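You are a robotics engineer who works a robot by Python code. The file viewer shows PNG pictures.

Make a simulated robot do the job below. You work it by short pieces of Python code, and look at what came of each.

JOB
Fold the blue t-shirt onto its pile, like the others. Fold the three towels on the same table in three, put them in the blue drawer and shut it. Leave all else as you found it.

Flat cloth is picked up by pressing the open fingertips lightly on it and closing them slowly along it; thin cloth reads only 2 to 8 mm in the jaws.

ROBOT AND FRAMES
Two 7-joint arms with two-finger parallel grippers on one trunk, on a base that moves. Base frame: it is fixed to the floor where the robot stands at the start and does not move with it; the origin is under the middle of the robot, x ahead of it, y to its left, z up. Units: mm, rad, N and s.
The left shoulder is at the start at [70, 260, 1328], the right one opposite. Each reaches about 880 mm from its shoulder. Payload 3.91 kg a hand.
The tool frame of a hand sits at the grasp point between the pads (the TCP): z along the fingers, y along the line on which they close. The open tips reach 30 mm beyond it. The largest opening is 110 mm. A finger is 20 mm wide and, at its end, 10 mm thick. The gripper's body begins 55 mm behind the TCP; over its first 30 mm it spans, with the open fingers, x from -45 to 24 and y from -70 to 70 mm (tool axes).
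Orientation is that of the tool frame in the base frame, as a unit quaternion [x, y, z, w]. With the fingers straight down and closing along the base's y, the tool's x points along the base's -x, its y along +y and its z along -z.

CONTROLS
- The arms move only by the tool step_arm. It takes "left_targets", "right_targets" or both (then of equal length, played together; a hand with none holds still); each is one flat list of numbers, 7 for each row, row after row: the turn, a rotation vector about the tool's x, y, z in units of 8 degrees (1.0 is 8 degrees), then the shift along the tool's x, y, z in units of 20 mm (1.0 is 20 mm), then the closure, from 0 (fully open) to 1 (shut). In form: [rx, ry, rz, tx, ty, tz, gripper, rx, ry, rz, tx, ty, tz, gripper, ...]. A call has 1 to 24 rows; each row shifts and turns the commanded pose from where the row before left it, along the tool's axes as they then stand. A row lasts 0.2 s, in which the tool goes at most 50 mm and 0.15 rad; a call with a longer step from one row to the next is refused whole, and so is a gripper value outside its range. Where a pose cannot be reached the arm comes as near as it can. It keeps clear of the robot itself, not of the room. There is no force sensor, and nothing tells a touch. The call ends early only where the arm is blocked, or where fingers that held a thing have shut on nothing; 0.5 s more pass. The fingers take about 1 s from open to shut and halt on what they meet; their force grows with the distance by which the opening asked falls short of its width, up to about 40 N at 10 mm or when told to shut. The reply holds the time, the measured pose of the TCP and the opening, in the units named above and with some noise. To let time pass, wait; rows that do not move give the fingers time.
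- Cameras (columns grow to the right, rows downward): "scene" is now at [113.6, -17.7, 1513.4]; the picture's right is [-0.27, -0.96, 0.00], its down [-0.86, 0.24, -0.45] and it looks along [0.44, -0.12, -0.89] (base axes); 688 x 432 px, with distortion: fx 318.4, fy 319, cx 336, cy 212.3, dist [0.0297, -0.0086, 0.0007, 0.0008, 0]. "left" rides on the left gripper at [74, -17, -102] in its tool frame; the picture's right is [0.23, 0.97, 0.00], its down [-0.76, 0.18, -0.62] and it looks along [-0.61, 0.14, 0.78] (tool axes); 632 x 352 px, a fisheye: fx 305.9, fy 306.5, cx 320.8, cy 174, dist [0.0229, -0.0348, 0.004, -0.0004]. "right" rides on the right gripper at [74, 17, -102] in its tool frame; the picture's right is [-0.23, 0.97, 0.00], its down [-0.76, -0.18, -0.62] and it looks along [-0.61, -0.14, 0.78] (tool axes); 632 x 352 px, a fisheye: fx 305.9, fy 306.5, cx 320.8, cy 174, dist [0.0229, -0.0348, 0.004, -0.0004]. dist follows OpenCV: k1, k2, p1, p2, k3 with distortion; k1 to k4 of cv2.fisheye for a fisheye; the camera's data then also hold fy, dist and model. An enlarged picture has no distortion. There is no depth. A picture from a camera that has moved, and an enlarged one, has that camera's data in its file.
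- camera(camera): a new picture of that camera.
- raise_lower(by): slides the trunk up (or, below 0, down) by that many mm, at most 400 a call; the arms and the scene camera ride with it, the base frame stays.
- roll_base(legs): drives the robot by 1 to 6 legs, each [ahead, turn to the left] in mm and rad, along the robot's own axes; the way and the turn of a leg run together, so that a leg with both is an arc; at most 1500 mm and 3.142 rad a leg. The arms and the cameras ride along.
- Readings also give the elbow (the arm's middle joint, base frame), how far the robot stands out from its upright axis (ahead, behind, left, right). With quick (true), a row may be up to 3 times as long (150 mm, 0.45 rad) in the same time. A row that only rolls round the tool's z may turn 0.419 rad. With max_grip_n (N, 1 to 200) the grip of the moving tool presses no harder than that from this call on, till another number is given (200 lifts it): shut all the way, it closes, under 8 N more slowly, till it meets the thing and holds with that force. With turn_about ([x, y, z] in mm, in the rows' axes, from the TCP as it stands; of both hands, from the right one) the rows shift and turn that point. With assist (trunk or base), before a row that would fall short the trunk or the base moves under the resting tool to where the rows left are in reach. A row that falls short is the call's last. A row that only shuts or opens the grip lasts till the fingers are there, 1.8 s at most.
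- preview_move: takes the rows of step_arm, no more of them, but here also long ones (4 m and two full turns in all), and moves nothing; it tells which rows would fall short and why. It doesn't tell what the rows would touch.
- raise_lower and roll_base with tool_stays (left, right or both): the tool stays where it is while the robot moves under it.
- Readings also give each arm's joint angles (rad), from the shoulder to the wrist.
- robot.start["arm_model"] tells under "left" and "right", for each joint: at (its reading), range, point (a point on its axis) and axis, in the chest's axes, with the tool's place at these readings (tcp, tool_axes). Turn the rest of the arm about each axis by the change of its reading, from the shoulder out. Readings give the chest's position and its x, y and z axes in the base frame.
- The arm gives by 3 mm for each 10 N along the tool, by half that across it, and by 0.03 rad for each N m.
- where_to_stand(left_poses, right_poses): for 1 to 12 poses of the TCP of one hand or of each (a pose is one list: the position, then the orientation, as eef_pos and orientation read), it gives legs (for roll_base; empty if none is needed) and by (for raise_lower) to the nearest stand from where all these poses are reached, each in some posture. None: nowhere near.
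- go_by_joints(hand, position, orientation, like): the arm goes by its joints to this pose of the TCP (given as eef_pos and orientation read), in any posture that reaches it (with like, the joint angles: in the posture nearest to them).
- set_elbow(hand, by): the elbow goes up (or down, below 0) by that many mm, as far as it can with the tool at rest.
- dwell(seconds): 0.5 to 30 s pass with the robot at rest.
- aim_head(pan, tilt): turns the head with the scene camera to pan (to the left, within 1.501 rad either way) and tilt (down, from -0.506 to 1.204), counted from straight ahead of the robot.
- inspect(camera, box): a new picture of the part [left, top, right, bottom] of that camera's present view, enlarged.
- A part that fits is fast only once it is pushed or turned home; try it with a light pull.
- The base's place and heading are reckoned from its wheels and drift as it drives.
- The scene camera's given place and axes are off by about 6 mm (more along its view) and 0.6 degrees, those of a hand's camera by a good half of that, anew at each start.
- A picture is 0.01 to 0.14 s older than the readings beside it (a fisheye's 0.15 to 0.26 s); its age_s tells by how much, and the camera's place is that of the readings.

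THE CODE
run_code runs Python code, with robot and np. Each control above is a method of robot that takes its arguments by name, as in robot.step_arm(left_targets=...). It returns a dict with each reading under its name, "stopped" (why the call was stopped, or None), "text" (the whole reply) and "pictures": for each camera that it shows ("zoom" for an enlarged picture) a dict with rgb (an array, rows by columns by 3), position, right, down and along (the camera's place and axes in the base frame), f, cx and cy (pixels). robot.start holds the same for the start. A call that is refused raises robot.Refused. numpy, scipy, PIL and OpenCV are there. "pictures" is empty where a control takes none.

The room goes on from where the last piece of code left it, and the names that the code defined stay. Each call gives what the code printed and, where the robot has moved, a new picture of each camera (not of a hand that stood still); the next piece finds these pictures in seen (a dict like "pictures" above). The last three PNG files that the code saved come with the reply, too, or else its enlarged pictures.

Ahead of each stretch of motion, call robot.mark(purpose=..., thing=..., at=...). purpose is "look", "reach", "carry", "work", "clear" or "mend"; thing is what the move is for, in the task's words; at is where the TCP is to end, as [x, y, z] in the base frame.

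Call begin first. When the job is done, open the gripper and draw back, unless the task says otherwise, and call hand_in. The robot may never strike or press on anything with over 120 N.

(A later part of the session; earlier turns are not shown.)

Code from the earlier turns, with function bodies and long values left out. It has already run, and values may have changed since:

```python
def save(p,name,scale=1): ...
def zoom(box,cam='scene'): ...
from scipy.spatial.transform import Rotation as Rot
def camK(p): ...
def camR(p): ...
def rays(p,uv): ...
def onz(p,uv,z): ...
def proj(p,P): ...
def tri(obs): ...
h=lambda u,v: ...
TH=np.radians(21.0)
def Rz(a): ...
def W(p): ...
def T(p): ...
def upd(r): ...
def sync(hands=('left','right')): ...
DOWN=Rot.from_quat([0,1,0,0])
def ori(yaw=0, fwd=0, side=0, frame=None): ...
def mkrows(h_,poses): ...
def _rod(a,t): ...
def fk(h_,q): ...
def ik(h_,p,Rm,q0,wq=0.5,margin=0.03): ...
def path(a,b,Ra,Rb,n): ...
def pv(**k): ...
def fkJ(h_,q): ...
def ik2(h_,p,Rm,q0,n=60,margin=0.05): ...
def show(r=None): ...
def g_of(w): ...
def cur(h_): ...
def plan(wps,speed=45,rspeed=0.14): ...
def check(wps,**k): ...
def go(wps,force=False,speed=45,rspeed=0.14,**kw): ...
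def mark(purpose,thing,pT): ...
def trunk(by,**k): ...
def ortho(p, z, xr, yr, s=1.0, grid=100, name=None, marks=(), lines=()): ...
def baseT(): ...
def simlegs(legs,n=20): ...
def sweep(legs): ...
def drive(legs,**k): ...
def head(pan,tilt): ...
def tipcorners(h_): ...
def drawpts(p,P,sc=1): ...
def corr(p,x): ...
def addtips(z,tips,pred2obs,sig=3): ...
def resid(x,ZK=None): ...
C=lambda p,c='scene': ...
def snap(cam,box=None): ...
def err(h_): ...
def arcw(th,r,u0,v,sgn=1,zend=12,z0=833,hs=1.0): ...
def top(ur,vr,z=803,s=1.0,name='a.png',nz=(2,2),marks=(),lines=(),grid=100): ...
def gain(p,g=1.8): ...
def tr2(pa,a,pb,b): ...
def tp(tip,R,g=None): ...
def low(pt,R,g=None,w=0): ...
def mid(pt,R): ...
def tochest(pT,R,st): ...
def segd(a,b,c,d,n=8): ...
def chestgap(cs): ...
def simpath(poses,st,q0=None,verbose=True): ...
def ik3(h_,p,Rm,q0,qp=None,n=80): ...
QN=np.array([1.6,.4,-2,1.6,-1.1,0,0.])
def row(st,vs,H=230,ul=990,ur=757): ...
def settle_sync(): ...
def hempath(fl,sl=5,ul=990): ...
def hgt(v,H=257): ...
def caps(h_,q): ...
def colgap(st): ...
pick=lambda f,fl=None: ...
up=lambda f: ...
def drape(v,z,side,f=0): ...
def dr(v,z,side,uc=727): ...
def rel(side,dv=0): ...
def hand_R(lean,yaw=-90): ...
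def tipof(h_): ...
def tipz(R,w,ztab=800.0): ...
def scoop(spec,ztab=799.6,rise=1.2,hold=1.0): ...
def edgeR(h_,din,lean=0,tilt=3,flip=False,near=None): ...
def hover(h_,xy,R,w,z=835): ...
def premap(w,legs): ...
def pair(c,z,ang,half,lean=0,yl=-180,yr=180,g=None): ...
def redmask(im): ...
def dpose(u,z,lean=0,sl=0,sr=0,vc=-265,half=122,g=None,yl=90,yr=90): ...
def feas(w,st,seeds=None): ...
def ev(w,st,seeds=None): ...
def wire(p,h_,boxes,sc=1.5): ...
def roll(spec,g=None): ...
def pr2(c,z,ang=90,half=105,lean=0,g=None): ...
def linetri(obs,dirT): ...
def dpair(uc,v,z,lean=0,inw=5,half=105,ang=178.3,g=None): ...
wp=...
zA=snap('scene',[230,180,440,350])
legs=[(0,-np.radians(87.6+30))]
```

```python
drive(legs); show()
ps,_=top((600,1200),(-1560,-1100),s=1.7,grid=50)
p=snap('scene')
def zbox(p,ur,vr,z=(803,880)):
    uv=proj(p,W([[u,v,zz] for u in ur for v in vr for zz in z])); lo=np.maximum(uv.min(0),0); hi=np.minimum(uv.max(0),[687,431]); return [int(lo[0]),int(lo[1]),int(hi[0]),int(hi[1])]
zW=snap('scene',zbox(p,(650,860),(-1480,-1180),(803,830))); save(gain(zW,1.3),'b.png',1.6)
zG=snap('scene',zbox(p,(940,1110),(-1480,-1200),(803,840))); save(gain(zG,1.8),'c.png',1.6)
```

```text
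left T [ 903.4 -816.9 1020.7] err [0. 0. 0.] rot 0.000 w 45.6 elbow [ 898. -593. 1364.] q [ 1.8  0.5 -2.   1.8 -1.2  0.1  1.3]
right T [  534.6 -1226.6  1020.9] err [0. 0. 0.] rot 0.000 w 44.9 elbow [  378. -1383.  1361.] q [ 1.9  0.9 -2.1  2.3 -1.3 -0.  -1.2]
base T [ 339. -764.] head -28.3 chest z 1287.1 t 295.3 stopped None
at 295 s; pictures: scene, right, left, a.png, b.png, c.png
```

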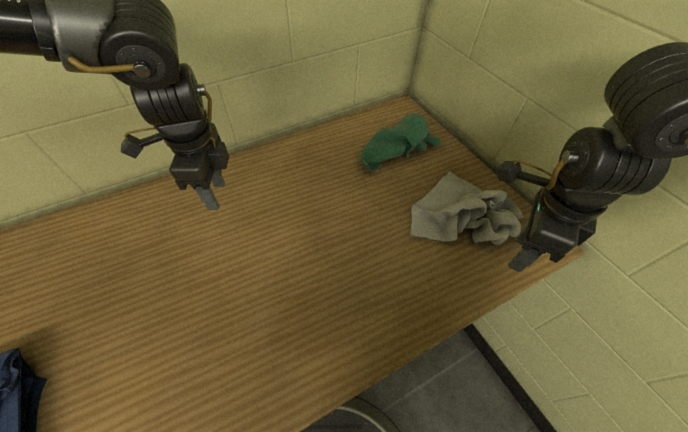

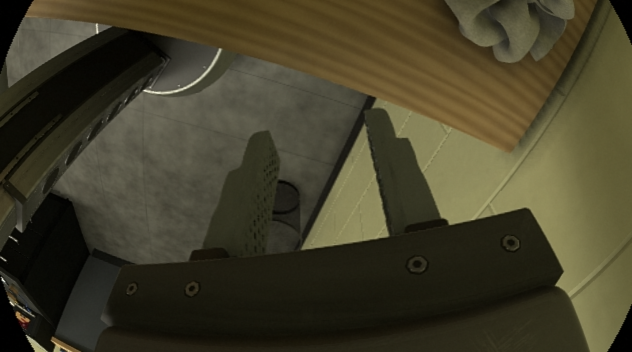

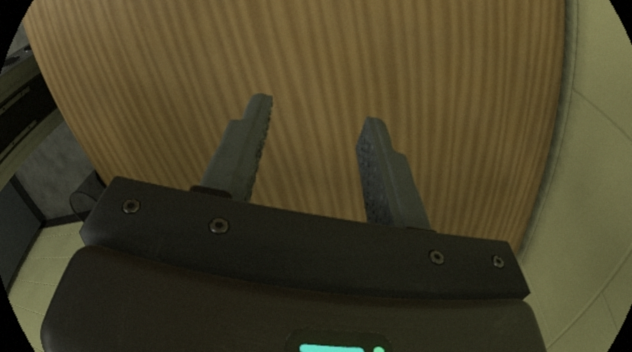

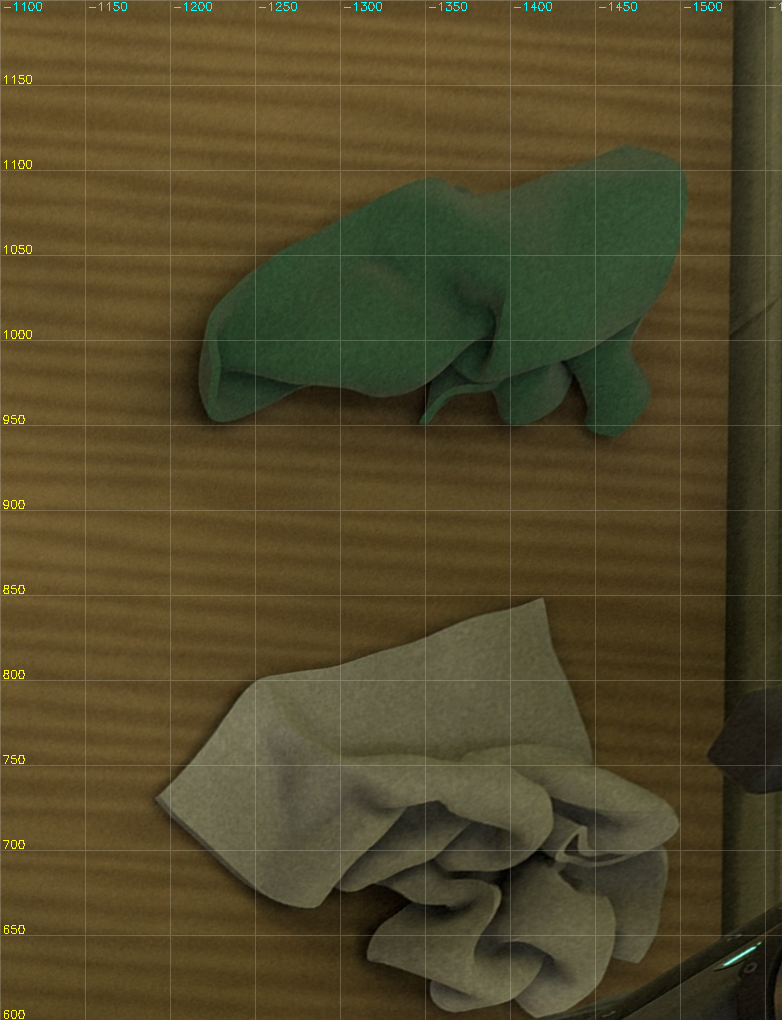

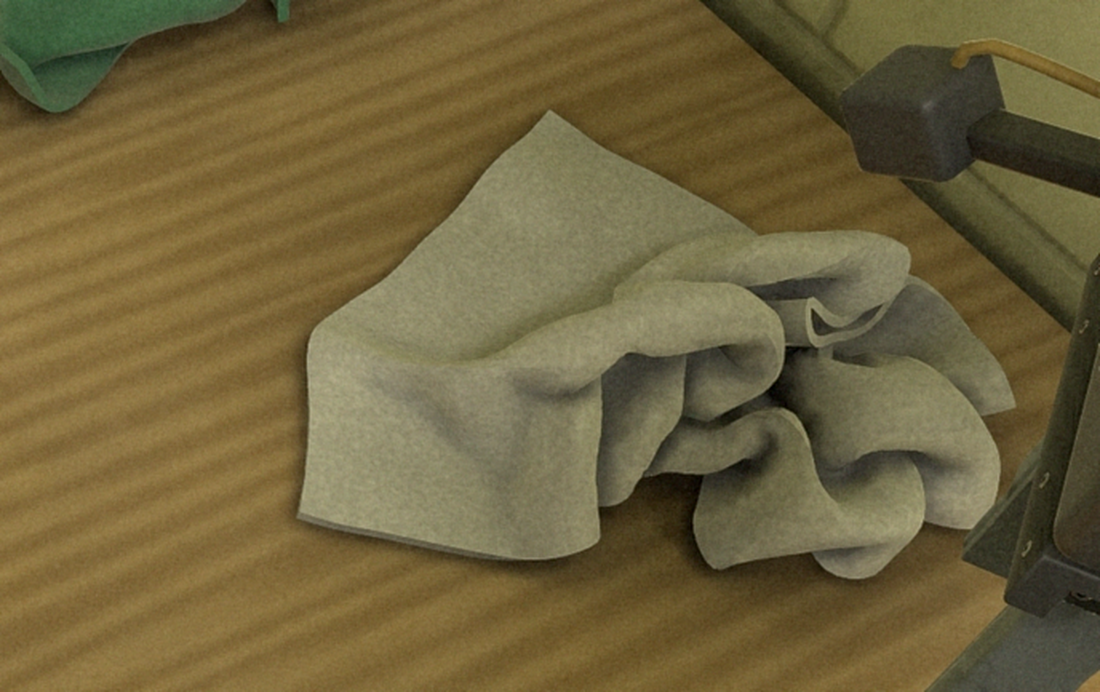

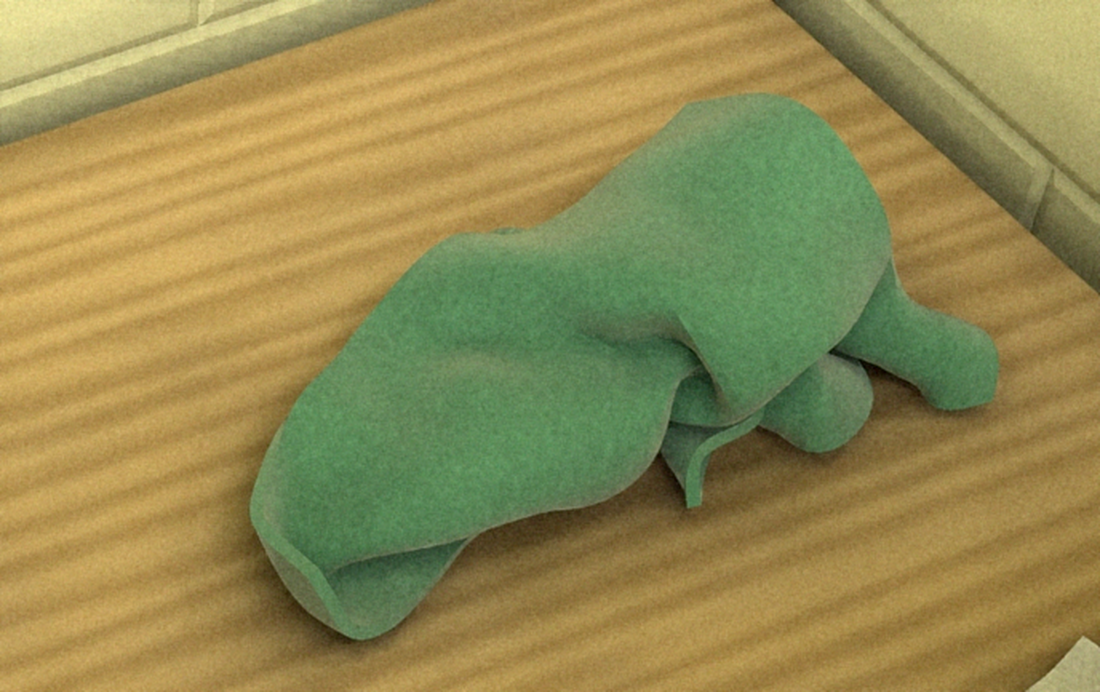

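```python
def eR(din,xdir,tilt=3,lean=0):
    """closing along din; the tool's x (camera side) toward xdir; outer finger lower by tilt; fingers lean toward the camera side by lean"""
    d=np.r_[np.array(din,float)/np.linalg.norm(din),0]; t=np.array([-d[1],d[0],0])
    if t[:2]@np.array(xdir,float)<0: t=-t
    yaw=np.arctan2(t[1],t[0])-np.pi
    return Rz(TH)*Rot.from_rotvec(np.radians(lean)*np.cross([0,0,-1],t))*Rot.from_rotvec(np.radians(tilt)*np.cross([0,0,-1],d))*Rz(yaw)*DOWN
d1,d2=np.array([-.64,-.76]),np.array([-.97,-.24])
R1,R2=eR(d1,(1,-1)),eR(d2,(0,1),2,-8)
w=dict(left=tp([729.5,-1214.6,803],R1),right=tp([826.5,-1409,803],R2))
for d in (60,100,140):
  for hd in (-34,-40,-46):
    a=np.radians((hd-28.3)/2); st=(round(339+d*np.cos(a)),round(-764+d*np.sin(a)),hd,1287); E,gap,cg,q=feas(w,st,dict(left=0,right=-2)); print(d,st,round(colgap(st)),round(E),round(gap),round(cg),q['left'],q['right'])
```

```text
60 (390, -795, -34, 1287) 107 39 33 7 [ 1.1 -0.3 -1.5  0.7 -1.3 -0.4 -0.7] [ 1.5  0.1 -2.5  0.8 -0.7  0.3 -2.9]
60 (389, -798, -40, 1287) 95 52 -8 3 [ 1.  -0.3 -0.9  0.5 -1.3 -0.9 -1.1] [ 1.5 -0.  -2.5  0.7 -0.7  0.4 -2.9]
60 (387, -800, -46, 1287) 84 114 -16 26 [ 1.3 -0.2 -2.   0.9 -1.1  0.  -0.3] [ 1.4 -0.2 -2.5  0.6 -0.8  0.5 -2.8]
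100 (425, -816, -34, 1287) 72 35 38 7 [ 1.1 -0.3 -1.6  0.8 -1.3 -0.3 -0.6] [ 1.5  0.1 -2.5  0.9 -0.8  0.3 -2.9]
100 (422, -820, -40, 1287) 62 26 -3 12 [ 1.3 -0.3 -2.   0.9 -1.1  0.  -0.2] [ 1.5 -0.  -2.5  0.8 -0.8  0.3 -2.9]
100 (419, -824, -46, 1287) 52 44 -10 30 [ 1.4 -0.2 -2.   1.2 -1.1 -0.  -0.1] [ 1.5 -0.1 -2.5  0.8 -0.8  0.3 -2.9]
140 (459, -836, -34, 1287) 38 20 32 6 [ 1.1 -0.3 -1.6  1.  -1.3 -0.4 -0.4] [ 1.5  0.2 -2.4  1.1 -0.8  0.2 -2.9]
140 (455, -843, -40, 1287) 29 1 14 15 [ 1.3 -0.3 -2.   1.1 -1.1 -0.1 -0.1] [ 1.5  0.  -2.5  1.  -0.8  0.3 -2.9]
140 (451, -849, -46, 1287) 20 17 3 31 [ 1.4 -0.2 -2.   1.3 -1.1 -0.1  0. ] [ 1.5 -0.1 -2.5  0.9 -0.8  0.3 -2.9]
at 295 s; pictures: none, as the robot has not moved
```

```python
def feas1(h_,pose,st,seed=0):
    p,Rm=tochest(pose[0],pose[1],st); q0=QN.copy(); q0[6]=seed; q,e=ik3(h_,p,Rm,q0); return round(e),round(chestgap(caps(h_,q))),q
for hd in (-36,-42,-48):
  for cz in (1287,1210):
    print(hd,cz,[feas1('left',tp([729.5,-1214.6,803],eR(d1,(1,-1),3,l)),(339,-764,hd,cz))[:2] for l in (0,10,20)])
for hd in (-42,-48):
  for P_ in ([850,-1150,803],[850,-1200,803],[900,-1100,803]):
    print(hd,P_,feas1('right',tp(P_,eR((-1,0),(0,1))),(339,-764,hd,1287),-2))
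```

```text
-36 1287 [(102, 1), (42, -3), (1, 5)]
-36 1210 [(53, 12), (16, 10), (1, 12)]
-42 1287 [(41, 11), (0, 11), (0, 20)]
-42 1210 [(8, 13), (0, 20), (0, 25)]
-48 1287 [(0, 19), (0, 31), (0, 35)]
-48 1210 [(0, 30), (0, 37), (0, 39)]
-42 [850, -1150, 803] (56, 13, array([ 1.4, -0.3, -2.5,  0.7, -0.7,  0.6, -2.5]))
-42 [850, -1200, 803] (56, 12, array([ 1.4, -0.3, -2.5,  0.5, -0.8,  0.6, -2.7]))
-42 [900, -1100, 803] (100, 13, array([ 1.5, -0.3, -2.5,  0.8, -0.6,  0.5, -2.4]))
-48 [850, -1150, 803] (93, 13, array([ 1.5, -0.3, -2.5,  0.8, -0.6,  0.5, -2.5]))
-48 [850, -1200, 803] (88, 13, array([ 1.4, -0.3, -2.5,  0.7, -0.7,  0.5, -2.6]))
-48 [900, -1100, 803] (144, 13, array([ 1.6, -0.3, -2.5,  1. , -0.5,  0.3, -2.3]))
at 295 s; pictures: none, as the robot has not moved
```

```python
R1=eR(d1,(1,-1),3,12); xy1=np.array([729.5,-1214.6])
mark('reach','white towel (corner)',[*xy1,834])
legs=[(0,-np.radians(17))]; drive(legs)
wp=[dict(left=tp([790,-1100,930],ori(-170,5,0),g_of(46))),dict(left=tp([*xy1,850],R1))]
print(check(wp),check(wp+[dict(left=tp([*xy1,803],R1))])); go(wp); sync(); show()
zl=snap('left',[190,10,450,210]);_=ortho(zl,803,(670,810),(-1290,-1160),s=4,grid=10,name='a.png',marks=[xy1-23*d1,xy1+23*d1])
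zs_=snap('scene',zbox(snap('scene'),(670,810),(-1290,-1160),(803,)));_=ortho(zs_,803,(670,810),(-1290,-1160),s=4,grid=10,name='b.png',marks=[xy1-23*d1,xy1+23*d1])
```

```text
(12, 'every row is in reach') (14, 'every row is in reach')
left T [  726.1 -1209.3   878.6] err [0. 0. 0.] rot 0.000 w 45.6 elbow [ 750. -964. 1249.] q [ 1.5 -0.2 -2.2  1.  -0.9  0.  -0.1]
right T [  390.  -1262.4  1021.2] err [0. 0. 0.] rot 0.000 w 44.9 elbow [  194. -1367.  1360.] q [ 1.9  0.9 -2.1  2.3 -1.3 -0.  -1.2]
base T [ 341. -761.] head -45.4 chest z 1287.3 t 300.7 stopped None
at 301 s; pictures: scene, right, left, a.png, b.png
```

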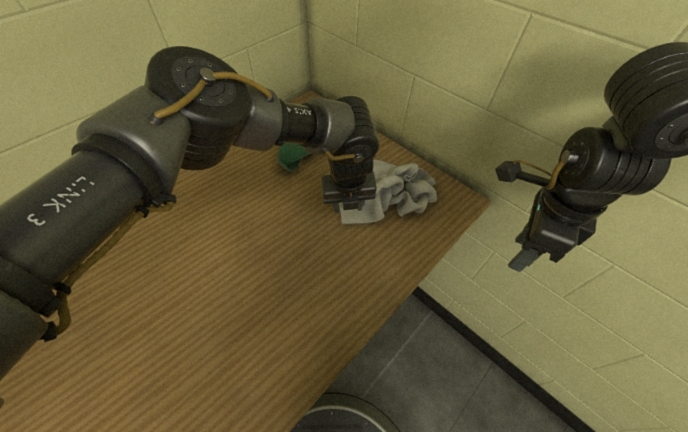

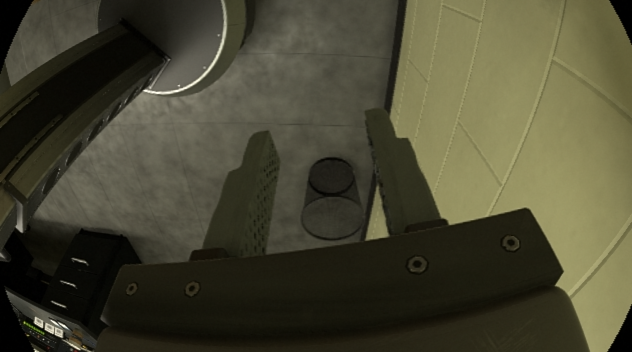

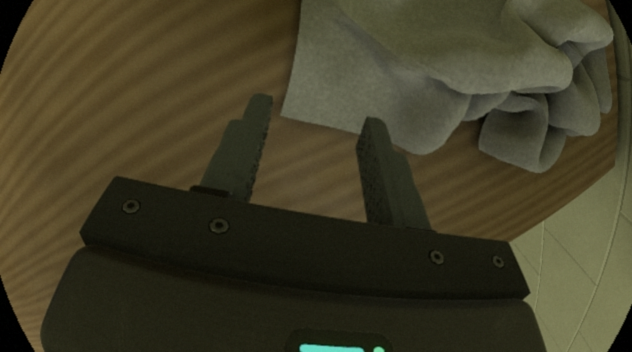

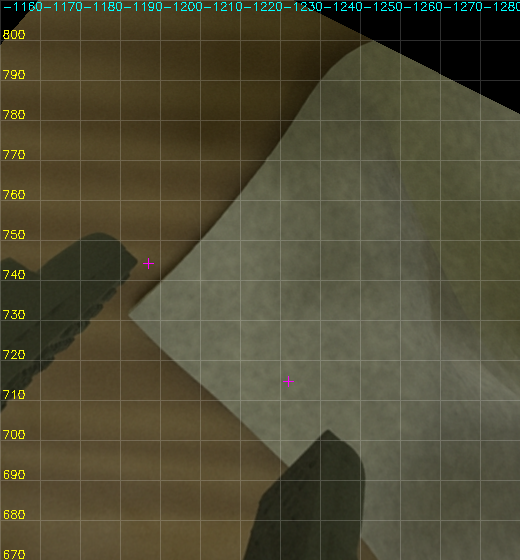

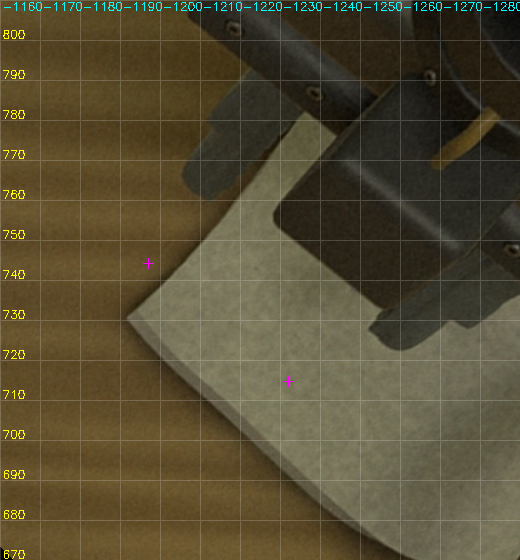

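```python
mark('work','white towel (draw it out by a corner)',[900,-800,880])
scoop(dict(left=([732,-1217],R1,46,d1))); show()
t=tipof('left')
go([dict(left=tp(t+[6,10,40],eR((-.9,-.45),(1,-1),3,8)),v=25)])
drive([(0,np.radians(42))]); show()
ps,_=top((600,1200),(-1450,-750),s=1.3,grid=50)
```

```text
left T [  715.3 -1227.3   834.8] err [0.2 0.1 1. ] rot 0.004 w 7.1 elbow [ 712. -971. 1195.] q [ 1.4 -0.3 -2.1  0.7 -1.   0.  -0.3]
right T [  390.  -1262.1  1021.4] err [0.  0.3 0.2] rot 0.000 w 44.9 elbow [  194. -1367.  1360.] q [ 1.9  0.9 -2.1  2.3 -1.3  0.  -1.2]
base T [ 341. -761.] head -45.4 chest z 1287.0 t 303.5 stopped None
left T [ 931.1 -846.8  874.9] err [0. 0. 0.] rot 0.000 w 3.7 elbow [ 779. -641. 1237.] q [ 1.5 -0.2 -2.1  0.9 -0.9  0.2 -0.6]
right T [  711.8 -1103.6  1021. ] err [0. 0. 0.] rot 0.000 w 44.9 elbow [  636. -1312.  1360.] q [ 1.9  0.9 -2.   2.3 -1.3  0.  -1.2]
base T [ 343. -762.] head -3.5 chest z 1287.0 t 307.4 stopped None
at 307 s; pictures: scene, right, left, a.png
```

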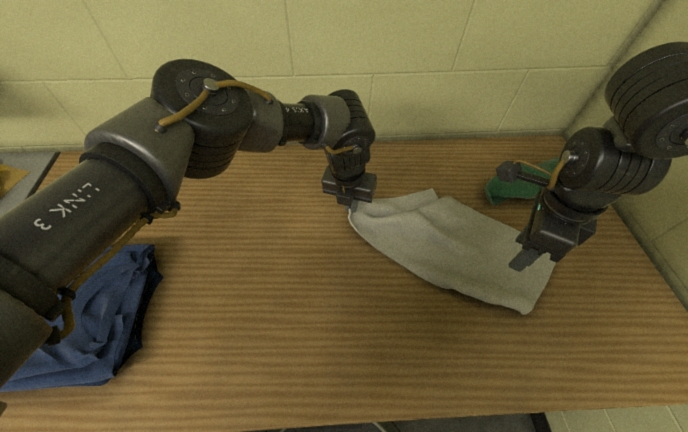

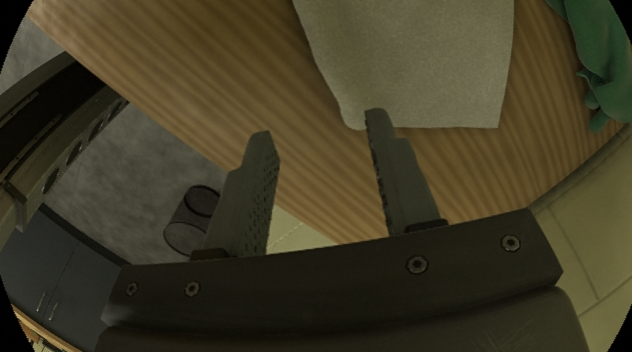

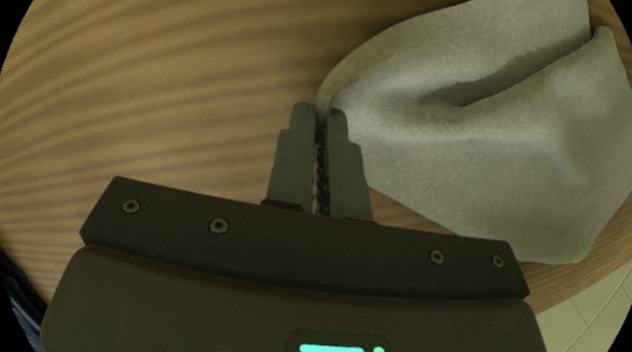

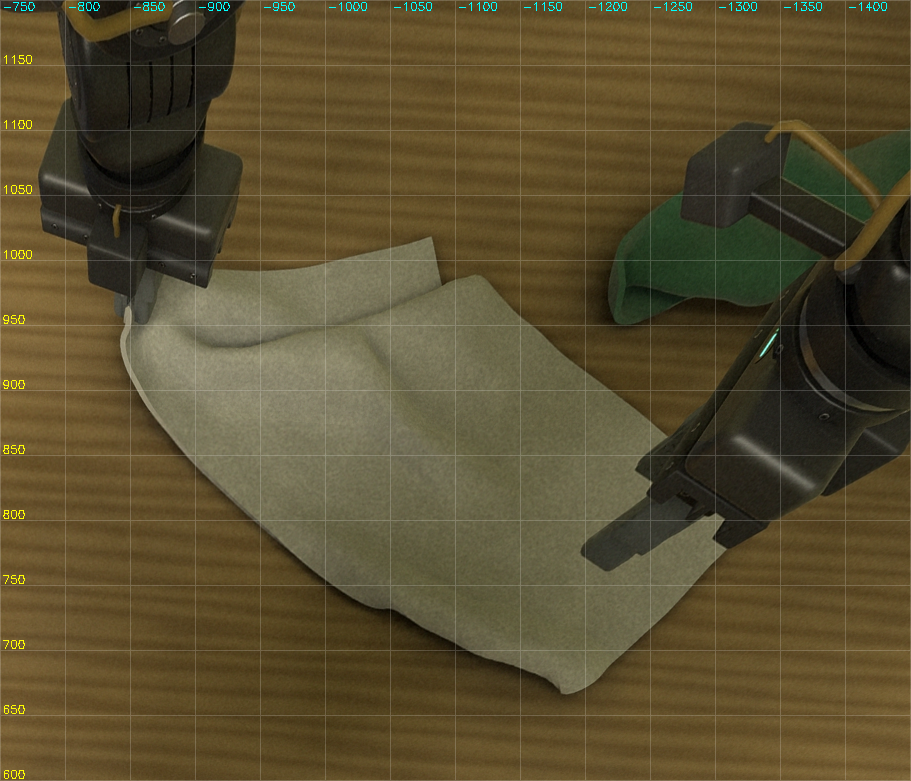

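```python
show()
top((500,1250),(-1560,-600),803,1.2)
```

```text
left T [ 931.1 -846.8  874.9] err [0. 0. 0.] rot 0.000 w 3.7 elbow [ 779. -641. 1237.] q [ 1.5 -0.2 -2.1  0.9 -0.9  0.2 -0.6]
right T [  711.8 -1103.6  1021. ] err [0. 0. 0.] rot 0.000 w 44.9 elbow [  636. -1312.  1360.] q [ 1.9  0.9 -2.   2.3 -1.3  0.  -1.2]
base T [ 343. -762.] head -3.5 chest z 1287.0 t 307.4 stopped None
at 307 s; pictures: a.png
```

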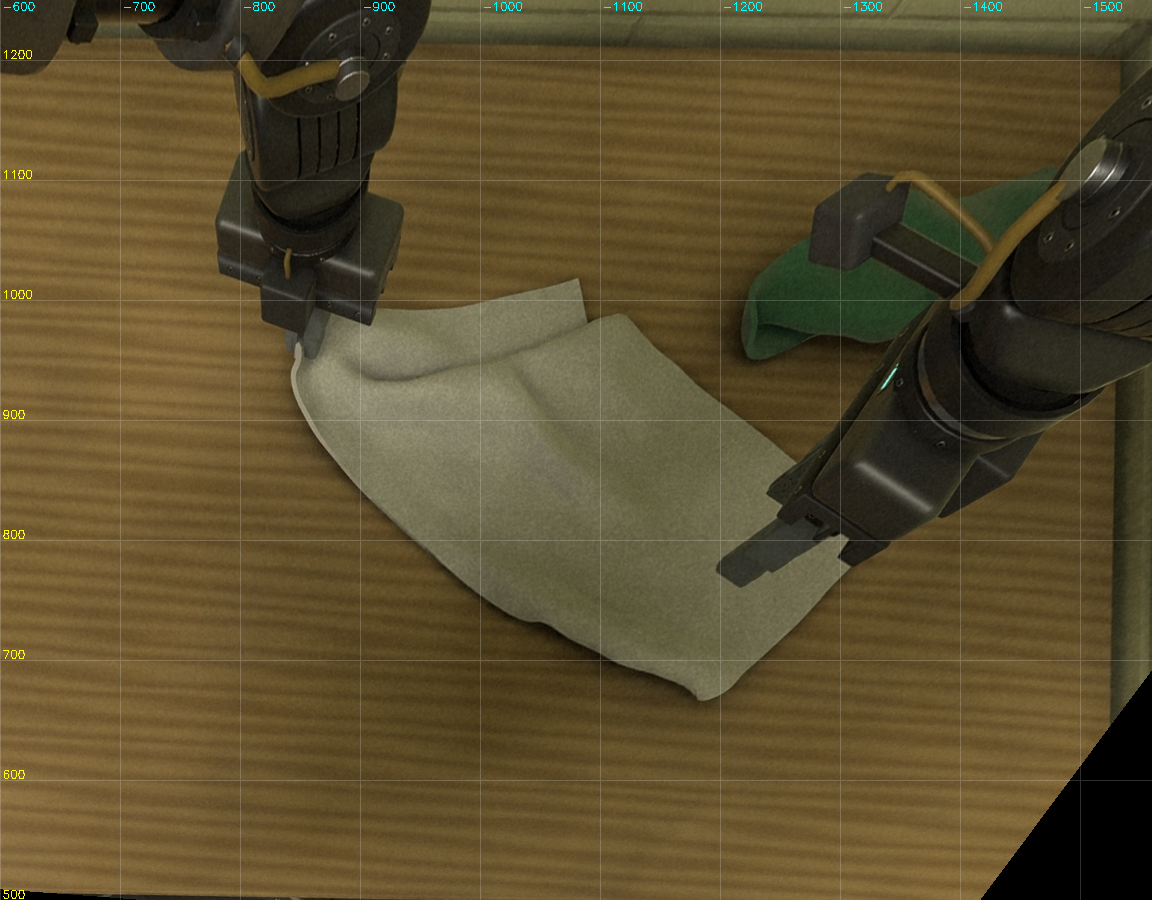

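```python
print(cur('left'))
print(cur('right'))
print(tipof('left'))
```

```text
(array([ 931.1, -846.8,  874.9]), Rotation.from_matrix(array([[ 1. , -0. ,  0.1],
                            [-0. , -1. , -0.1],
                            [ 0.1,  0.1, -1. ]])), np.float64(1.0))
(array([  711.8, -1103.6,  1021. ]), Rotation.from_matrix(array([[ 0.2,  1. , -0. ],
                            [ 1. , -0.2, -0. ],
                            [-0. , -0. , -1. ]])), np.float64(0.5818181818181818))
[ 934.4 -849.9  845.2]
at 307 s; pictures: none, as the robot has not moved
```

```python
top((940,1060),(-1140,-960),803,6,grid=20,nz=(1,1))
Cw=np.array([1017,-1082.]); es=np.array([-0.2,0.98]); din=np.array([-0.98,-0.2])
cxy=Cw+15*es+18*din
for yawdir in [(0,1),(0,-1)]:
  for tilt in (0,2):
    R=eR(din,yawdir,tilt,0)
    for cz in (1287,1260,1230,1200):
        print(yawdir,tilt,cz,feas1('right',tp([*cxy,802],R),(343,-762,-3.5,cz),seed=-1.2 if yawdir[1]>0 else 1.5))
```

```text
(0, 1) 0 1287 (1, 52, array([ 1.3,  0.1, -2.3,  0.4, -1. ,  0.6, -2.8]))
(0, 1) 0 1260 (0, 58, array([ 1.4,  0.1, -2.2,  0.5, -1.1,  0.4, -2.9]))
(0, 1) 0 1230 (0, 64, array([ 1.5,  0.2, -2.1,  0.6, -1.1,  0.4, -2.8]))
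(0, 1) 0 1200 (0, 67, array([ 1.5,  0.2, -2.1,  0.7, -1.2,  0.4, -2.8]))
(0, 1) 2 1287 (1, 48, array([ 1.3,  0. , -2.5,  0.3, -0.9,  0.7, -2.7]))
(0, 1) 2 1260 (1, 52, array([ 1.4,  0.1, -2.4,  0.4, -1. ,  0.6, -2.8]))
(0, 1) 2 1230 (0, 57, array([ 1.5,  0.1, -2.2,  0.5, -1.1,  0.5, -2.9]))
(0, 1) 2 1200 (0, 61, array([ 1.5,  0.2, -2.2,  0.6, -1.2,  0.5, -2.9]))
(0, -1) 0 1287 (1, 51, array([ 1.3,  0.1, -2.3,  0.4, -1. ,  0.6,  0.3]))
(0, -1) 0 1260 (0, 57, array([ 1.4,  0.1, -2.1,  0.5, -1.1,  0.4,  0.2]))
(0, -1) 0 1230 (0, 63, array([ 1.5,  0.2, -2.1,  0.6, -1.2,  0.4,  0.3]))
(0, -1) 0 1200 (0, 67, array([ 1.5,  0.2, -2.1,  0.7, -1.2,  0.3,  0.3]))
(0, -1) 2 1287 (1, 48, array([ 1.3,  0. , -2.5,  0.3, -0.9,  0.7,  0.4]))
(0, -1) 2 1260 (1, 51, array([ 1.4,  0.1, -2.4,  0.4, -1. ,  0.6,  0.3]))
(0, -1) 2 1230 (0, 56, array([ 1.4,  0.1, -2.2,  0.5, -1.2,  0.5,  0.2]))
(0, -1) 2 1200 (0, 61, array([ 1.5,  0.1, -2.1,  0.6, -1.2,  0.4,  0.3]))
at 307 s; pictures: a.png
```

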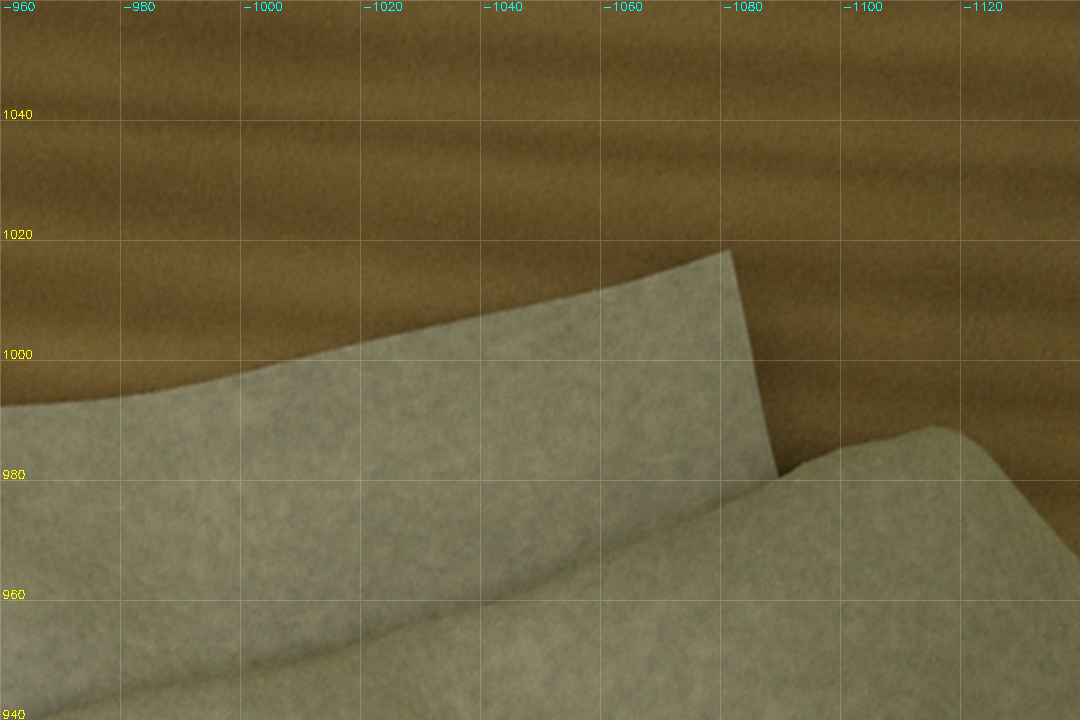

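```python
seq=[(1040,455,36),(1015,422,36),(965,392,30),(820,262,18),(665,112,0),(605,100,0),(700,104,-4),(805,16,-18),(1000,0,0)]
for cz in (1200,1230,1260,1300,1337):
    print('chest',cz)
    for u,h,l in seq:
        w=pair((u,-760),803+h,90,120,l,yl=-180,yr=0)
        E,gap,cg,q=feas(w,(343,-762,-3.5,cz),dict(left=2,right=-2))
        print('  ',(u,h,l),round(E),round(gap),round(cg),np.round(q['left'],1),np.round(q['right'],1))
print(robot.start['arm_model']['right'])
```

```text
chest 1200
   (1040, 455, 36) 71 62 36 [ 1.8 -0.1  0.3  0.4 -1.4 -1.9  2.9] [ 2.3  0.  -1.9  1.1 -1.3  0.2 -2.1]
   (1015, 422, 36) 105 83 40 [ 1.9 -0.   0.1  0.1 -1.4 -1.7  2.9] [ 2.3  0.1 -1.9  1.3 -1.3  0.2 -2. ]
   (965, 392, 30) 134 105 38 [ 1.9 -0.1  0.4  0.1 -1.4 -1.9  2.9] [ 2.3  0.2 -1.9  1.5 -1.3  0.2 -1.8]
   (820, 262, 18) 182 113 -21 [ 0.3 -0.3  0.   2.3 -0.7 -1.9  2.1] [ 2.2  0.2 -1.8  2.1 -1.2  0.2 -1.3]
   (665, 112, 0) 146 98 59 [ 0.9  0.5 -2.   2.5  1.4 -1.9  2.3] [ 1.9  0.1 -1.9  2.4 -1.2  0.  -1. ]
   (605, 100, 0) 147 81 -3 [ 0.9  0.4 -2.1  2.5  1.4 -1.9  2.4] [ 2.3 -0.3 -2.5  2.5 -0.3 -0.1 -0.9]
   (700, 104, -4) 167 118 -20 [-0.2 -0.3  0.   2.5 -0.4 -1.9  1.8] [ 1.8  0.2 -1.9  2.2 -1.2  0.1 -1.2]
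   (805, 16, -18) 229 157 37 [ 1.2 -0.1 -2.5  0.1 -1.4  1.2  2.9] [ 1.6  0.1 -2.   1.5 -1.3  0.4 -1.9]
   (1000, 0, 0) 27 42 24 [ 1.3 -0.  -0.4  0.1 -1.2 -1.1  2.9] [ 1.5 -0.2 -2.3  0.4 -1.2  0.6 -2.4]
chest 1230
   (1040, 455, 36) 78 65 35 [ 1.7 -0.1  0.3  0.5 -1.4 -1.9  2.9] [ 2.2  0.1 -1.9  1.2 -1.3  0.2 -2.1]
   (1015, 422, 36) 114 90 41 [ 1.9 -0.   0.   0.1 -1.4 -1.6  2.9] [ 2.2  0.1 -1.9  1.4 -1.2  0.1 -1.9]
   (965, 392, 30) 142 111 39 [ 1.8 -0.1  0.3  0.1 -1.4 -1.9  2.9] [ 2.2  0.2 -1.9  1.6 -1.3  0.1 -1.8]
   (820, 262, 18) 164 103 -20 [ 0.3 -0.3  0.   2.3 -0.7 -1.9  2.1] [ 2.1  0.2 -1.9  2.1 -1.2  0.1 -1.3]
   (665, 112, 0) 134 97 -21 [-0.3 -0.3 -0.   2.5 -0.6 -1.9  2. ] [ 1.8  0.1 -1.9  2.4 -1.2 -0.1 -1. ]
   (605, 100, 0) 120 71 1 [ 0.9  0.4 -2.2  2.5  1.4 -1.9  2.4] [ 2.2 -0.3 -2.5  2.5 -0.4 -0.2 -0.9]
   (700, 104, -4) 147 108 -20 [-0.2 -0.3  0.   2.4 -0.4 -1.9  1.8] [ 1.7  0.2 -1.9  2.2 -1.2  0.  -1.2]
   (805, 16, -18) 115 90 34 [ 1.1 -0.1  0.4  0.1 -1.4 -1.9  2.9] [ 1.5  0.1 -2.   1.4 -1.3  0.3 -1.9]
   (1000, 0, 0) 0 40 21 [ 1.  -0.1  0.1  0.7 -1.3 -1.7  2.9] [ 1.4 -0.3 -2.4  0.4 -1.   0.7 -2.3]
chest 1260
   (1040, 455, 36) 83 65 33 [ 1.6 -0.2  0.3  0.7 -1.4 -1.9  2.9] [ 2.2  0.1 -1.9  1.2 -1.2  0.1 -2. ]
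   (1015, 422, 36) 72 56 35 [ 1.  -0.  -0.3  1.7  0.1 -1.9  1.8] [ 2.2  0.2 -1.9  1.4 -1.2  0.  -1.9]
   (965, 392, 30) 149 116 40 [ 1.8 -0.1  0.2  0.1 -1.4 -1.8  2.9] [ 2.2  0.2 -1.9  1.6 -1.2  0.1 -1.8]
   (820, 262, 18) 146 93 -20 [ 0.2 -0.3  0.   2.3 -0.7 -1.9  2.1] [ 2.1  0.2 -1.9  2.1 -1.2  0.  -1.3]
   (665, 112, 0) 112 86 -20 [-0.3 -0.3 -0.   2.5 -0.6 -1.9  2. ] [ 1.7  0.1 -2.   2.4 -1.2 -0.2 -1. ]
   (605, 100, 0) 94 64 8 [ 0.9  0.4 -2.2  2.5  1.4 -1.9  2.4] [ 2.  -0.3 -2.5  2.5 -0.5 -0.3 -0.9]
   (700, 104, -4) 128 96 -20 [-0.2 -0.3  0.   2.4 -0.4 -1.9  1.8] [ 1.7  0.2 -1.9  2.2 -1.2 -0.  -1.3]
   (805, 16, -18) 103 82 35 [ 1.  -0.   0.3  0.1 -1.4 -1.8  2.9] [ 1.5  0.1 -2.   1.3 -1.2  0.3 -2. ]
   (1000, 0, 0) 14 41 18 [ 1.2 -0.  -0.6  0.1 -1.1 -0.9  2.9] [ 1.4 -0.3 -2.5  0.3 -1.   0.7 -2.3]
chest 1300
   (1040, 455, 36) 50 47 29 [ 1.1 -0.1 -0.1  1.6 -0.2 -1.9  2. ] [ 2.1  0.1 -1.9  1.3 -1.2  0.  -2. ]
   (1015, 422, 36) 57 54 37 [ 0.9 -0.  -0.3  1.7  0.1 -1.9  1.8] [ 2.1  0.2 -1.9  1.5 -1.2 -0.1 -1.9]
   (965, 392, 30) 96 74 33 [ 0.8 -0.  -0.3  1.9  0.1 -1.9  1.8] [ 2.1  0.2 -1.9  1.7 -1.2 -0.  -1.7]
   (820, 262, 18) 118 83 34 [ 0.3  0.  -0.4  2.3 -0.  -1.9  2. ] [ 2.   0.2 -1.9  2.1 -1.2 -0.1 -1.3]
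   (665, 112, 0) 86 74 -20 [-0.3 -0.3  0.   2.4 -0.6 -1.9  2. ] [ 1.6  0.1 -2.   2.3 -1.2 -0.3 -1.1]
   (605, 100, 0) 70 64 -24 [-0.4 -0.3 -0.   2.5 -0.7 -1.9  2.1] [ 1.5  0.  -2.   2.4 -1.3 -0.4 -0.8]
   (700, 104, -4) 99 84 24 [-0.2 -0.  -0.3  2.2 -0.1 -1.9  2. ] [ 1.6  0.2 -2.   2.1 -1.2 -0.1 -1.3]
   (805, 16, -18) 80 66 17 [ 0.8 -0.1  0.4  0.5 -1.4 -1.9  2.9] [ 1.4  0.1 -2.   1.2 -1.2  0.2 -2. ]
   (1000, 0, 0) 21 44 23 [ 1.2 -0.  -0.7  0.1 -1.1 -0.8  2.9] [ 1.3 -0.2 -2.5  0.5 -0.8  0.6 -2.1]
chest 1337
   (1040, 455, 36) 38 46 36 [ 1.  -0.  -0.3  1.7  0.1 -1.9  1.8] [ 2.1  0.1 -1.9  1.4 -1.2 -0.  -1.9]
   (1015, 422, 36) 41 48 40 [ 0.9  0.  -0.4  1.8  0.2 -1.9  1.8] [ 2.   0.2 -1.9  1.5 -1.2 -0.1 -1.8]
   (965, 392, 30) 79 69 35 [ 0.7  0.  -0.3  1.9  0.1 -1.9  1.8] [ 2.   0.2 -1.9  1.7 -1.2 -0.1 -1.7]
   (820, 262, 18) 95 80 26 [ 0.2 -0.  -0.3  2.3 -0.1 -1.9  2. ] [ 1.9  0.2 -1.9  2.1 -1.2 -0.2 -1.3]
   (665, 112, 0) 63 63 -20 [-0.3 -0.3  0.   2.3 -0.7 -1.9  2.1] [ 1.5  0.1 -2.   2.2 -1.2 -0.3 -1.2]
   (605, 100, 0) 45 58 -24 [-0.4 -0.3 -0.   2.4 -0.7 -1.9  2.1] [ 1.4  0.  -2.1  2.3 -1.3 -0.5 -0.9]
   (700, 104, -4) 76 73 22 [-0.2 -0.1 -0.3  2.2 -0.1 -1.9  2. ] [ 1.5  0.2 -2.   2.  -1.2 -0.2 -1.4]
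   (805, 16, -18) 54 48 12 [ 0.6 -0.2  0.4  0.7 -1.4 -1.9  2.9] [ 1.3  0.  -2.   1.1 -1.2  0.2 -2.1]
   (1000, 0, 0) 34 48 22 [ 1.1 -0.1 -0.6  0.1 -0.9 -0.9  2.7] [ 1.3 -0.2 -2.5  0.4 -0.8  0.6 -2.1]
{'at': [1.24233, 0.53896, -1.79909, 1.28386, -1.11055, -0.15917, 2.31099], 'range': [[-1.15192, 2.96706], [-0.40143, 2.56563], [-2.56563, 2.56563], [0.03491, 2.51327], [-1.46608, 1.46608], [-2.00713, 2.00713], [-3.00197, 3.00197]], 'point': [[69.8, -187.7, 0.1], [69.8, -260.0, 0.1], [162.0, -318.3, -31.3], [389.6, -428.3, -116.2], [552.7, -298.6, -222.9], [544.4, -289.5, -299.4], [544.4, -289.5, -354.4]], 'axis': [[0.0, -1.0, 0.0001], [-0.3224, -0.0001, -0.9466], [0.8124, -0.5133, -0.2767], [0.424, 0.1943, 0.8846], [0.6659, -0.7289, -0.1591], [0.7383, 0.6745, 0.0001], [-0.0003, 0.0004, -1.0]], 'slides': [False, False, False, False, False, False, False], 'tcp': [544.4, -289.4, -489.4], 'tool_axes': [[-1.0, 0.0, 0.0003], [0.0, 1.0, 0.0004], [-0.0003, 0.0004, -1.0]]}
at 307 s; pictures: none, as the robot has not moved
```

```python
for cz in (1200,1230,1260):
    print('chest',cz)
    for u,h,l in seq:
        w=pair((u,-760),803+h,90,120,l,yl=-180,yr=0)
        E,gap,cg,q=feas(w,(343,-762,-3.5,cz),dict(left=-2,right=-2))
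        print('  ',(u,h,l),round(E),round(gap),round(cg),np.round(q['left'],1),np.round(q['right'],1))
```

```text
chest 1200
   (1040, 455, 36) 0 40 40 [ 2.3  0.2 -1.9  1.3 -1.3  0.2 -2.1] [ 2.3  0.  -1.9  1.1 -1.3  0.2 -2.1]
   (1015, 422, 36) 0 40 49 [ 2.3  0.3 -1.9  1.5 -1.3  0.1 -1.9] [ 2.3  0.1 -1.9  1.3 -1.3  0.2 -2. ]
   (965, 392, 30) 0 40 53 [ 2.3  0.3 -1.9  1.7 -1.3  0.2 -1.8] [ 2.3  0.2 -1.9  1.5 -1.3  0.2 -1.8]
   (820, 262, 18) 0 40 62 [ 2.2  0.4 -1.9  2.2 -1.3  0.2 -1.2] [ 2.2  0.2 -1.8  2.1 -1.2  0.2 -1.3]
   (665, 112, 0) 16 33 31 [ 2.3 -0.  -2.5  2.5 -0.4 -0.1 -1. ] [ 1.9  0.1 -1.9  2.4 -1.2  0.  -1. ]
   (605, 100, 0) 55 -2 -3 [ 2.2 -0.2 -2.5  2.5 -0.4 -0.1 -0.9] [ 2.3 -0.3 -2.5  2.5 -0.3 -0.1 -0.9]
   (700, 104, -4) 0 40 65 [ 1.8  0.3 -1.9  2.4 -1.2  0.1 -1.1] [ 1.8  0.2 -1.9  2.2 -1.2  0.1 -1.2]
   (805, 16, -18) 0 40 58 [ 1.6  0.3 -2.   1.6 -1.2  0.3 -1.8] [ 1.6  0.1 -2.   1.5 -1.3  0.4 -1.9]
   (1000, 0, 0) 1 40 24 [ 1.5  0.1 -2.   0.8 -1.2  0.2 -2.3] [ 1.5 -0.2 -2.3  0.4 -1.2  0.6 -2.4]
chest 1230
   (1040, 455, 36) 0 40 45 [ 2.3  0.3 -1.9  1.4 -1.3  0.1 -2. ] [ 2.2  0.1 -1.9  1.2 -1.3  0.2 -2.1]
   (1015, 422, 36) 0 40 52 [ 2.3  0.3 -1.9  1.6 -1.3  0.1 -1.8] [ 2.2  0.1 -1.9  1.4 -1.2  0.1 -1.9]
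   (965, 392, 30) 0 40 55 [ 2.3  0.3 -1.9  1.7 -1.3  0.1 -1.7] [ 2.2  0.2 -1.9  1.6 -1.3  0.1 -1.8]
   (820, 262, 18) 0 40 62 [ 2.2  0.4 -1.9  2.3 -1.3  0.1 -1.2] [ 2.1  0.2 -1.9  2.1 -1.2  0.1 -1.3]
   (665, 112, 0) 10 36 34 [ 2.1 -0.1 -2.5  2.5 -0.5 -0.2 -1. ] [ 1.8  0.1 -1.9  2.4 -1.2 -0.1 -1. ]
   (605, 100, 0) 46 7 1 [ 2.1 -0.2 -2.5  2.5 -0.5 -0.2 -0.9] [ 2.2 -0.3 -2.5  2.5 -0.4 -0.2 -0.9]
   (700, 104, -4) 0 40 65 [ 1.7  0.3 -1.9  2.3 -1.2 -0.  -1.1] [ 1.7  0.2 -1.9  2.2 -1.2  0.  -1.2]
   (805, 16, -18) 0 40 57 [ 1.5  0.3 -2.   1.6 -1.2  0.3 -1.8] [ 1.5  0.1 -2.   1.4 -1.3  0.3 -1.9]
   (1000, 0, 0) 0 40 21 [ 1.5  0.1 -2.   0.8 -1.2  0.2 -2.3] [ 1.4 -0.3 -2.4  0.4 -1.   0.7 -2.3]
chest 1260
   (1040, 455, 36) 0 40 48 [ 2.2  0.3 -1.9  1.4 -1.3  0.1 -1.9] [ 2.2  0.1 -1.9  1.2 -1.2  0.1 -2. ]
   (1015, 422, 36) 0 40 54 [ 2.2  0.3 -1.9  1.6 -1.3 -0.  -1.8] [ 2.2  0.2 -1.9  1.4 -1.2  0.  -1.9]
   (965, 392, 30) 0 40 57 [ 2.2  0.4 -1.9  1.8 -1.3  0.1 -1.7] [ 2.2  0.2 -1.9  1.6 -1.2  0.1 -1.8]
   (820, 262, 18) 0 40 62 [ 2.1  0.4 -1.9  2.3 -1.3 -0.  -1.2] [ 2.1  0.2 -1.9  2.1 -1.2  0.  -1.3]
   (665, 112, 0) 1 40 42 [ 2.   0.  -2.4  2.5 -0.7 -0.3 -1. ] [ 1.7  0.1 -2.   2.4 -1.2 -0.2 -1. ]
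   (605, 100, 0) 34 20 8 [ 2.  -0.2 -2.5  2.5 -0.6 -0.3 -0.8] [ 2.  -0.3 -2.5  2.5 -0.5 -0.3 -0.9]
   (700, 104, -4) 0 40 65 [ 1.7  0.3 -2.   2.3 -1.2 -0.1 -1.2] [ 1.7  0.2 -1.9  2.2 -1.2 -0.  -1.3]
   (805, 16, -18) 0 40 56 [ 1.5  0.3 -2.   1.5 -1.2  0.2 -1.9] [ 1.5  0.1 -2.   1.3 -1.2  0.3 -2. ]
   (1000, 0, 0) 4 41 18 [ 1.4  0.  -2.   0.7 -1.2  0.2 -2.4] [ 1.4 -0.3 -2.5  0.3 -1.   0.7 -2.3]
at 307 s; pictures: none, as the robot has not moved
```

```python
Cw=np.array([1018,-1081.5]); es=np.array([-0.25,0.968]); din=np.array([-0.968,-0.25])
OP=40
cxy=Cw+15*es+15.5*din
RW=eR(din,(0,1),2,0)
mark('reach','white towel, second corner',[*cxy,832])
trunk(-60,tool_stays='left'); show()
w=[dict(right=tp([900,-1080,900],eR(din,(0,1),2,0),g_of(OP))),dict(right=tp([*cxy,850],RW,g_of(OP)))]
print(check(w+[dict(right=tp([*cxy,802],RW,g_of(OP)))]))
go(w); show()
top((900,1100),(-1200,-900),803,3.5,grid=20,nz=(1,1))
```

```text
left T [ 931.  -846.2  875.1] err [0. 0. 0.] rot 0.000 w 3.7 elbow [ 788. -627. 1222.] q [ 1.6 -0.2 -2.1  1.  -1.   0.2 -0.6]
right T [  711.6 -1103.3   961.5] err [0. 0. 0.] rot 0.000 w 44.9 elbow [  635. -1312.  1300.] q [ 1.9  0.9 -2.   2.3 -1.3 -0.  -1.2]
base T [ 343. -762.] head -3.5 chest z 1227.4 t 309.1 stopped None
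(12, 'every row is in reach')
left T [ 931.3 -846.2  874.9] err [ 0.4  0.1 -0.2] rot 0.002 w 3.7 elbow [ 787. -628. 1222.] q [ 1.6 -0.2 -2.1  1.  -1.   0.2 -0.6]
right T [ 1001.1 -1070.1   879.5] err [ 0.8  0.5 -0.5] rot 0.003 w 41.8 elbow [  772. -1084.  1216.] q [ 1.6  0.1 -2.3  0.7 -1.1  0.6 -2.8]
base T [ 343. -762.] head -3.5 chest z 1227.2 t 312.3 stopped None
at 313 s; pictures: scene, right, a.png
```

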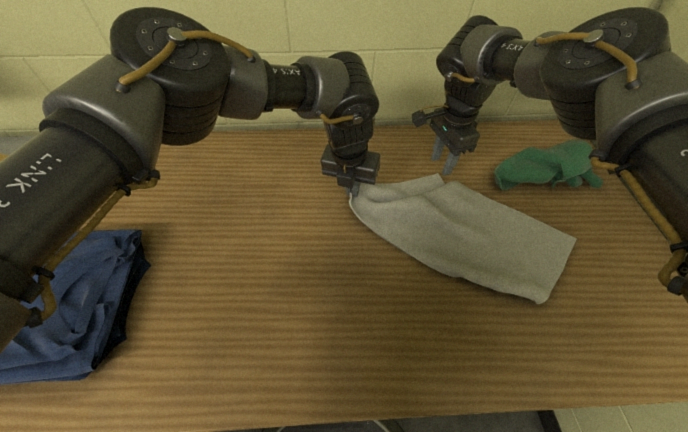

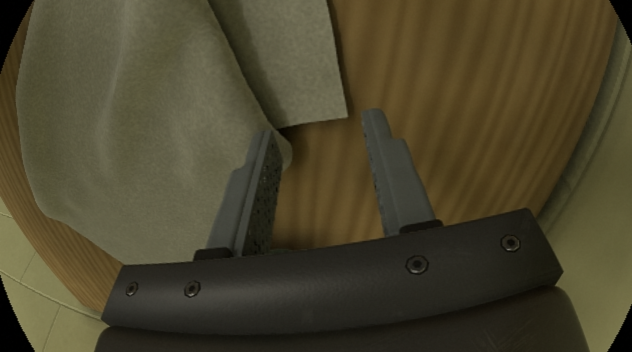

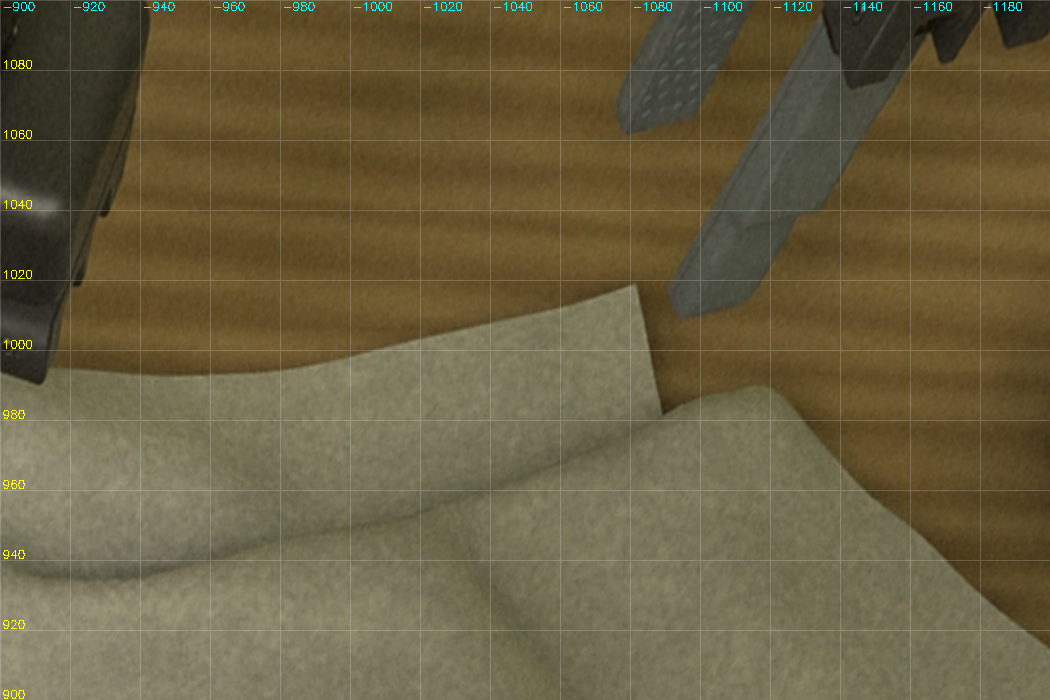

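```python
p=snap('right')
def pxT(p,px,z): return onz(p,px,z)
```

```text
at 313 s; pictures: none, as the robot has not moved
```

```python
p=snap('right')
def fingers(c,din,w):
    d=np.array(din,float)/np.linalg.norm(din); t=np.array([-d[1],d[0]]); c=np.array(c,float); L=[]
    for s in (1,-1):
        a=c+s*d*w/2; b=c+s*d*(w/2+10); L.append([a+10*t,a-10*t,b-10*t,b+10*t,a+10*t])
    return L
ortho(p,804,(920,1060),(-1160,-980),s=5,grid=20,name='a.png',lines=fingers(cxy,din,41));
```

```text
at 313 s; pictures: a.png
```

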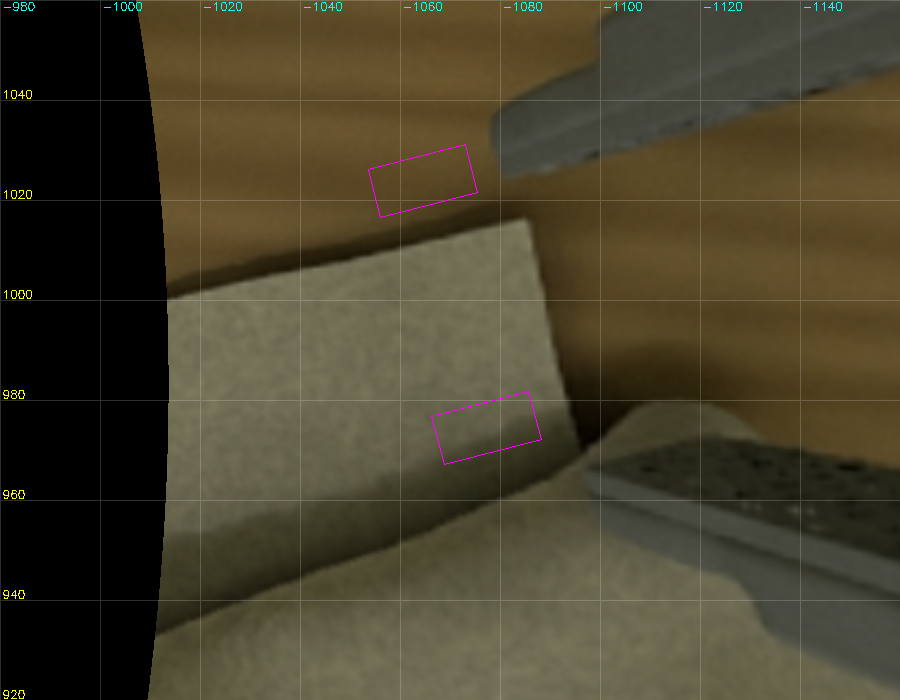

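```python
Cw=np.array([1016.5,-1083.5]); cxy=Cw+15*es+16*din
mark('reach','white towel, second corner',[*cxy,832])
go([dict(right=tp([*cxy,812],RW,g_of(42)))])
scoop({'right':(cxy,RW,42,din)})
p0=tipof('right')
go([dict(right=tp(p0+[-8,4,45],RW,1))]); show()
```

```text
left T [ 931.3 -846.4  874.8] err [ 0.4 -0.1 -0.3] rot 0.002 w 3.7 elbow [ 787. -628. 1222.] q [ 1.6 -0.2 -2.1  1.  -1.   0.2 -0.6]
right T [  973.3 -1072.3   877.1] err [0.9 1.  0.3] rot 0.002 w 5.8 elbow [  763. -1126.  1233.] q [ 1.6  0.3 -2.2  1.  -1.1  0.4 -2.7]
base T [ 343. -762.] head -3.5 chest z 1227.2 t 317.4 stopped None
at 317 s; pictures: scene, right
```

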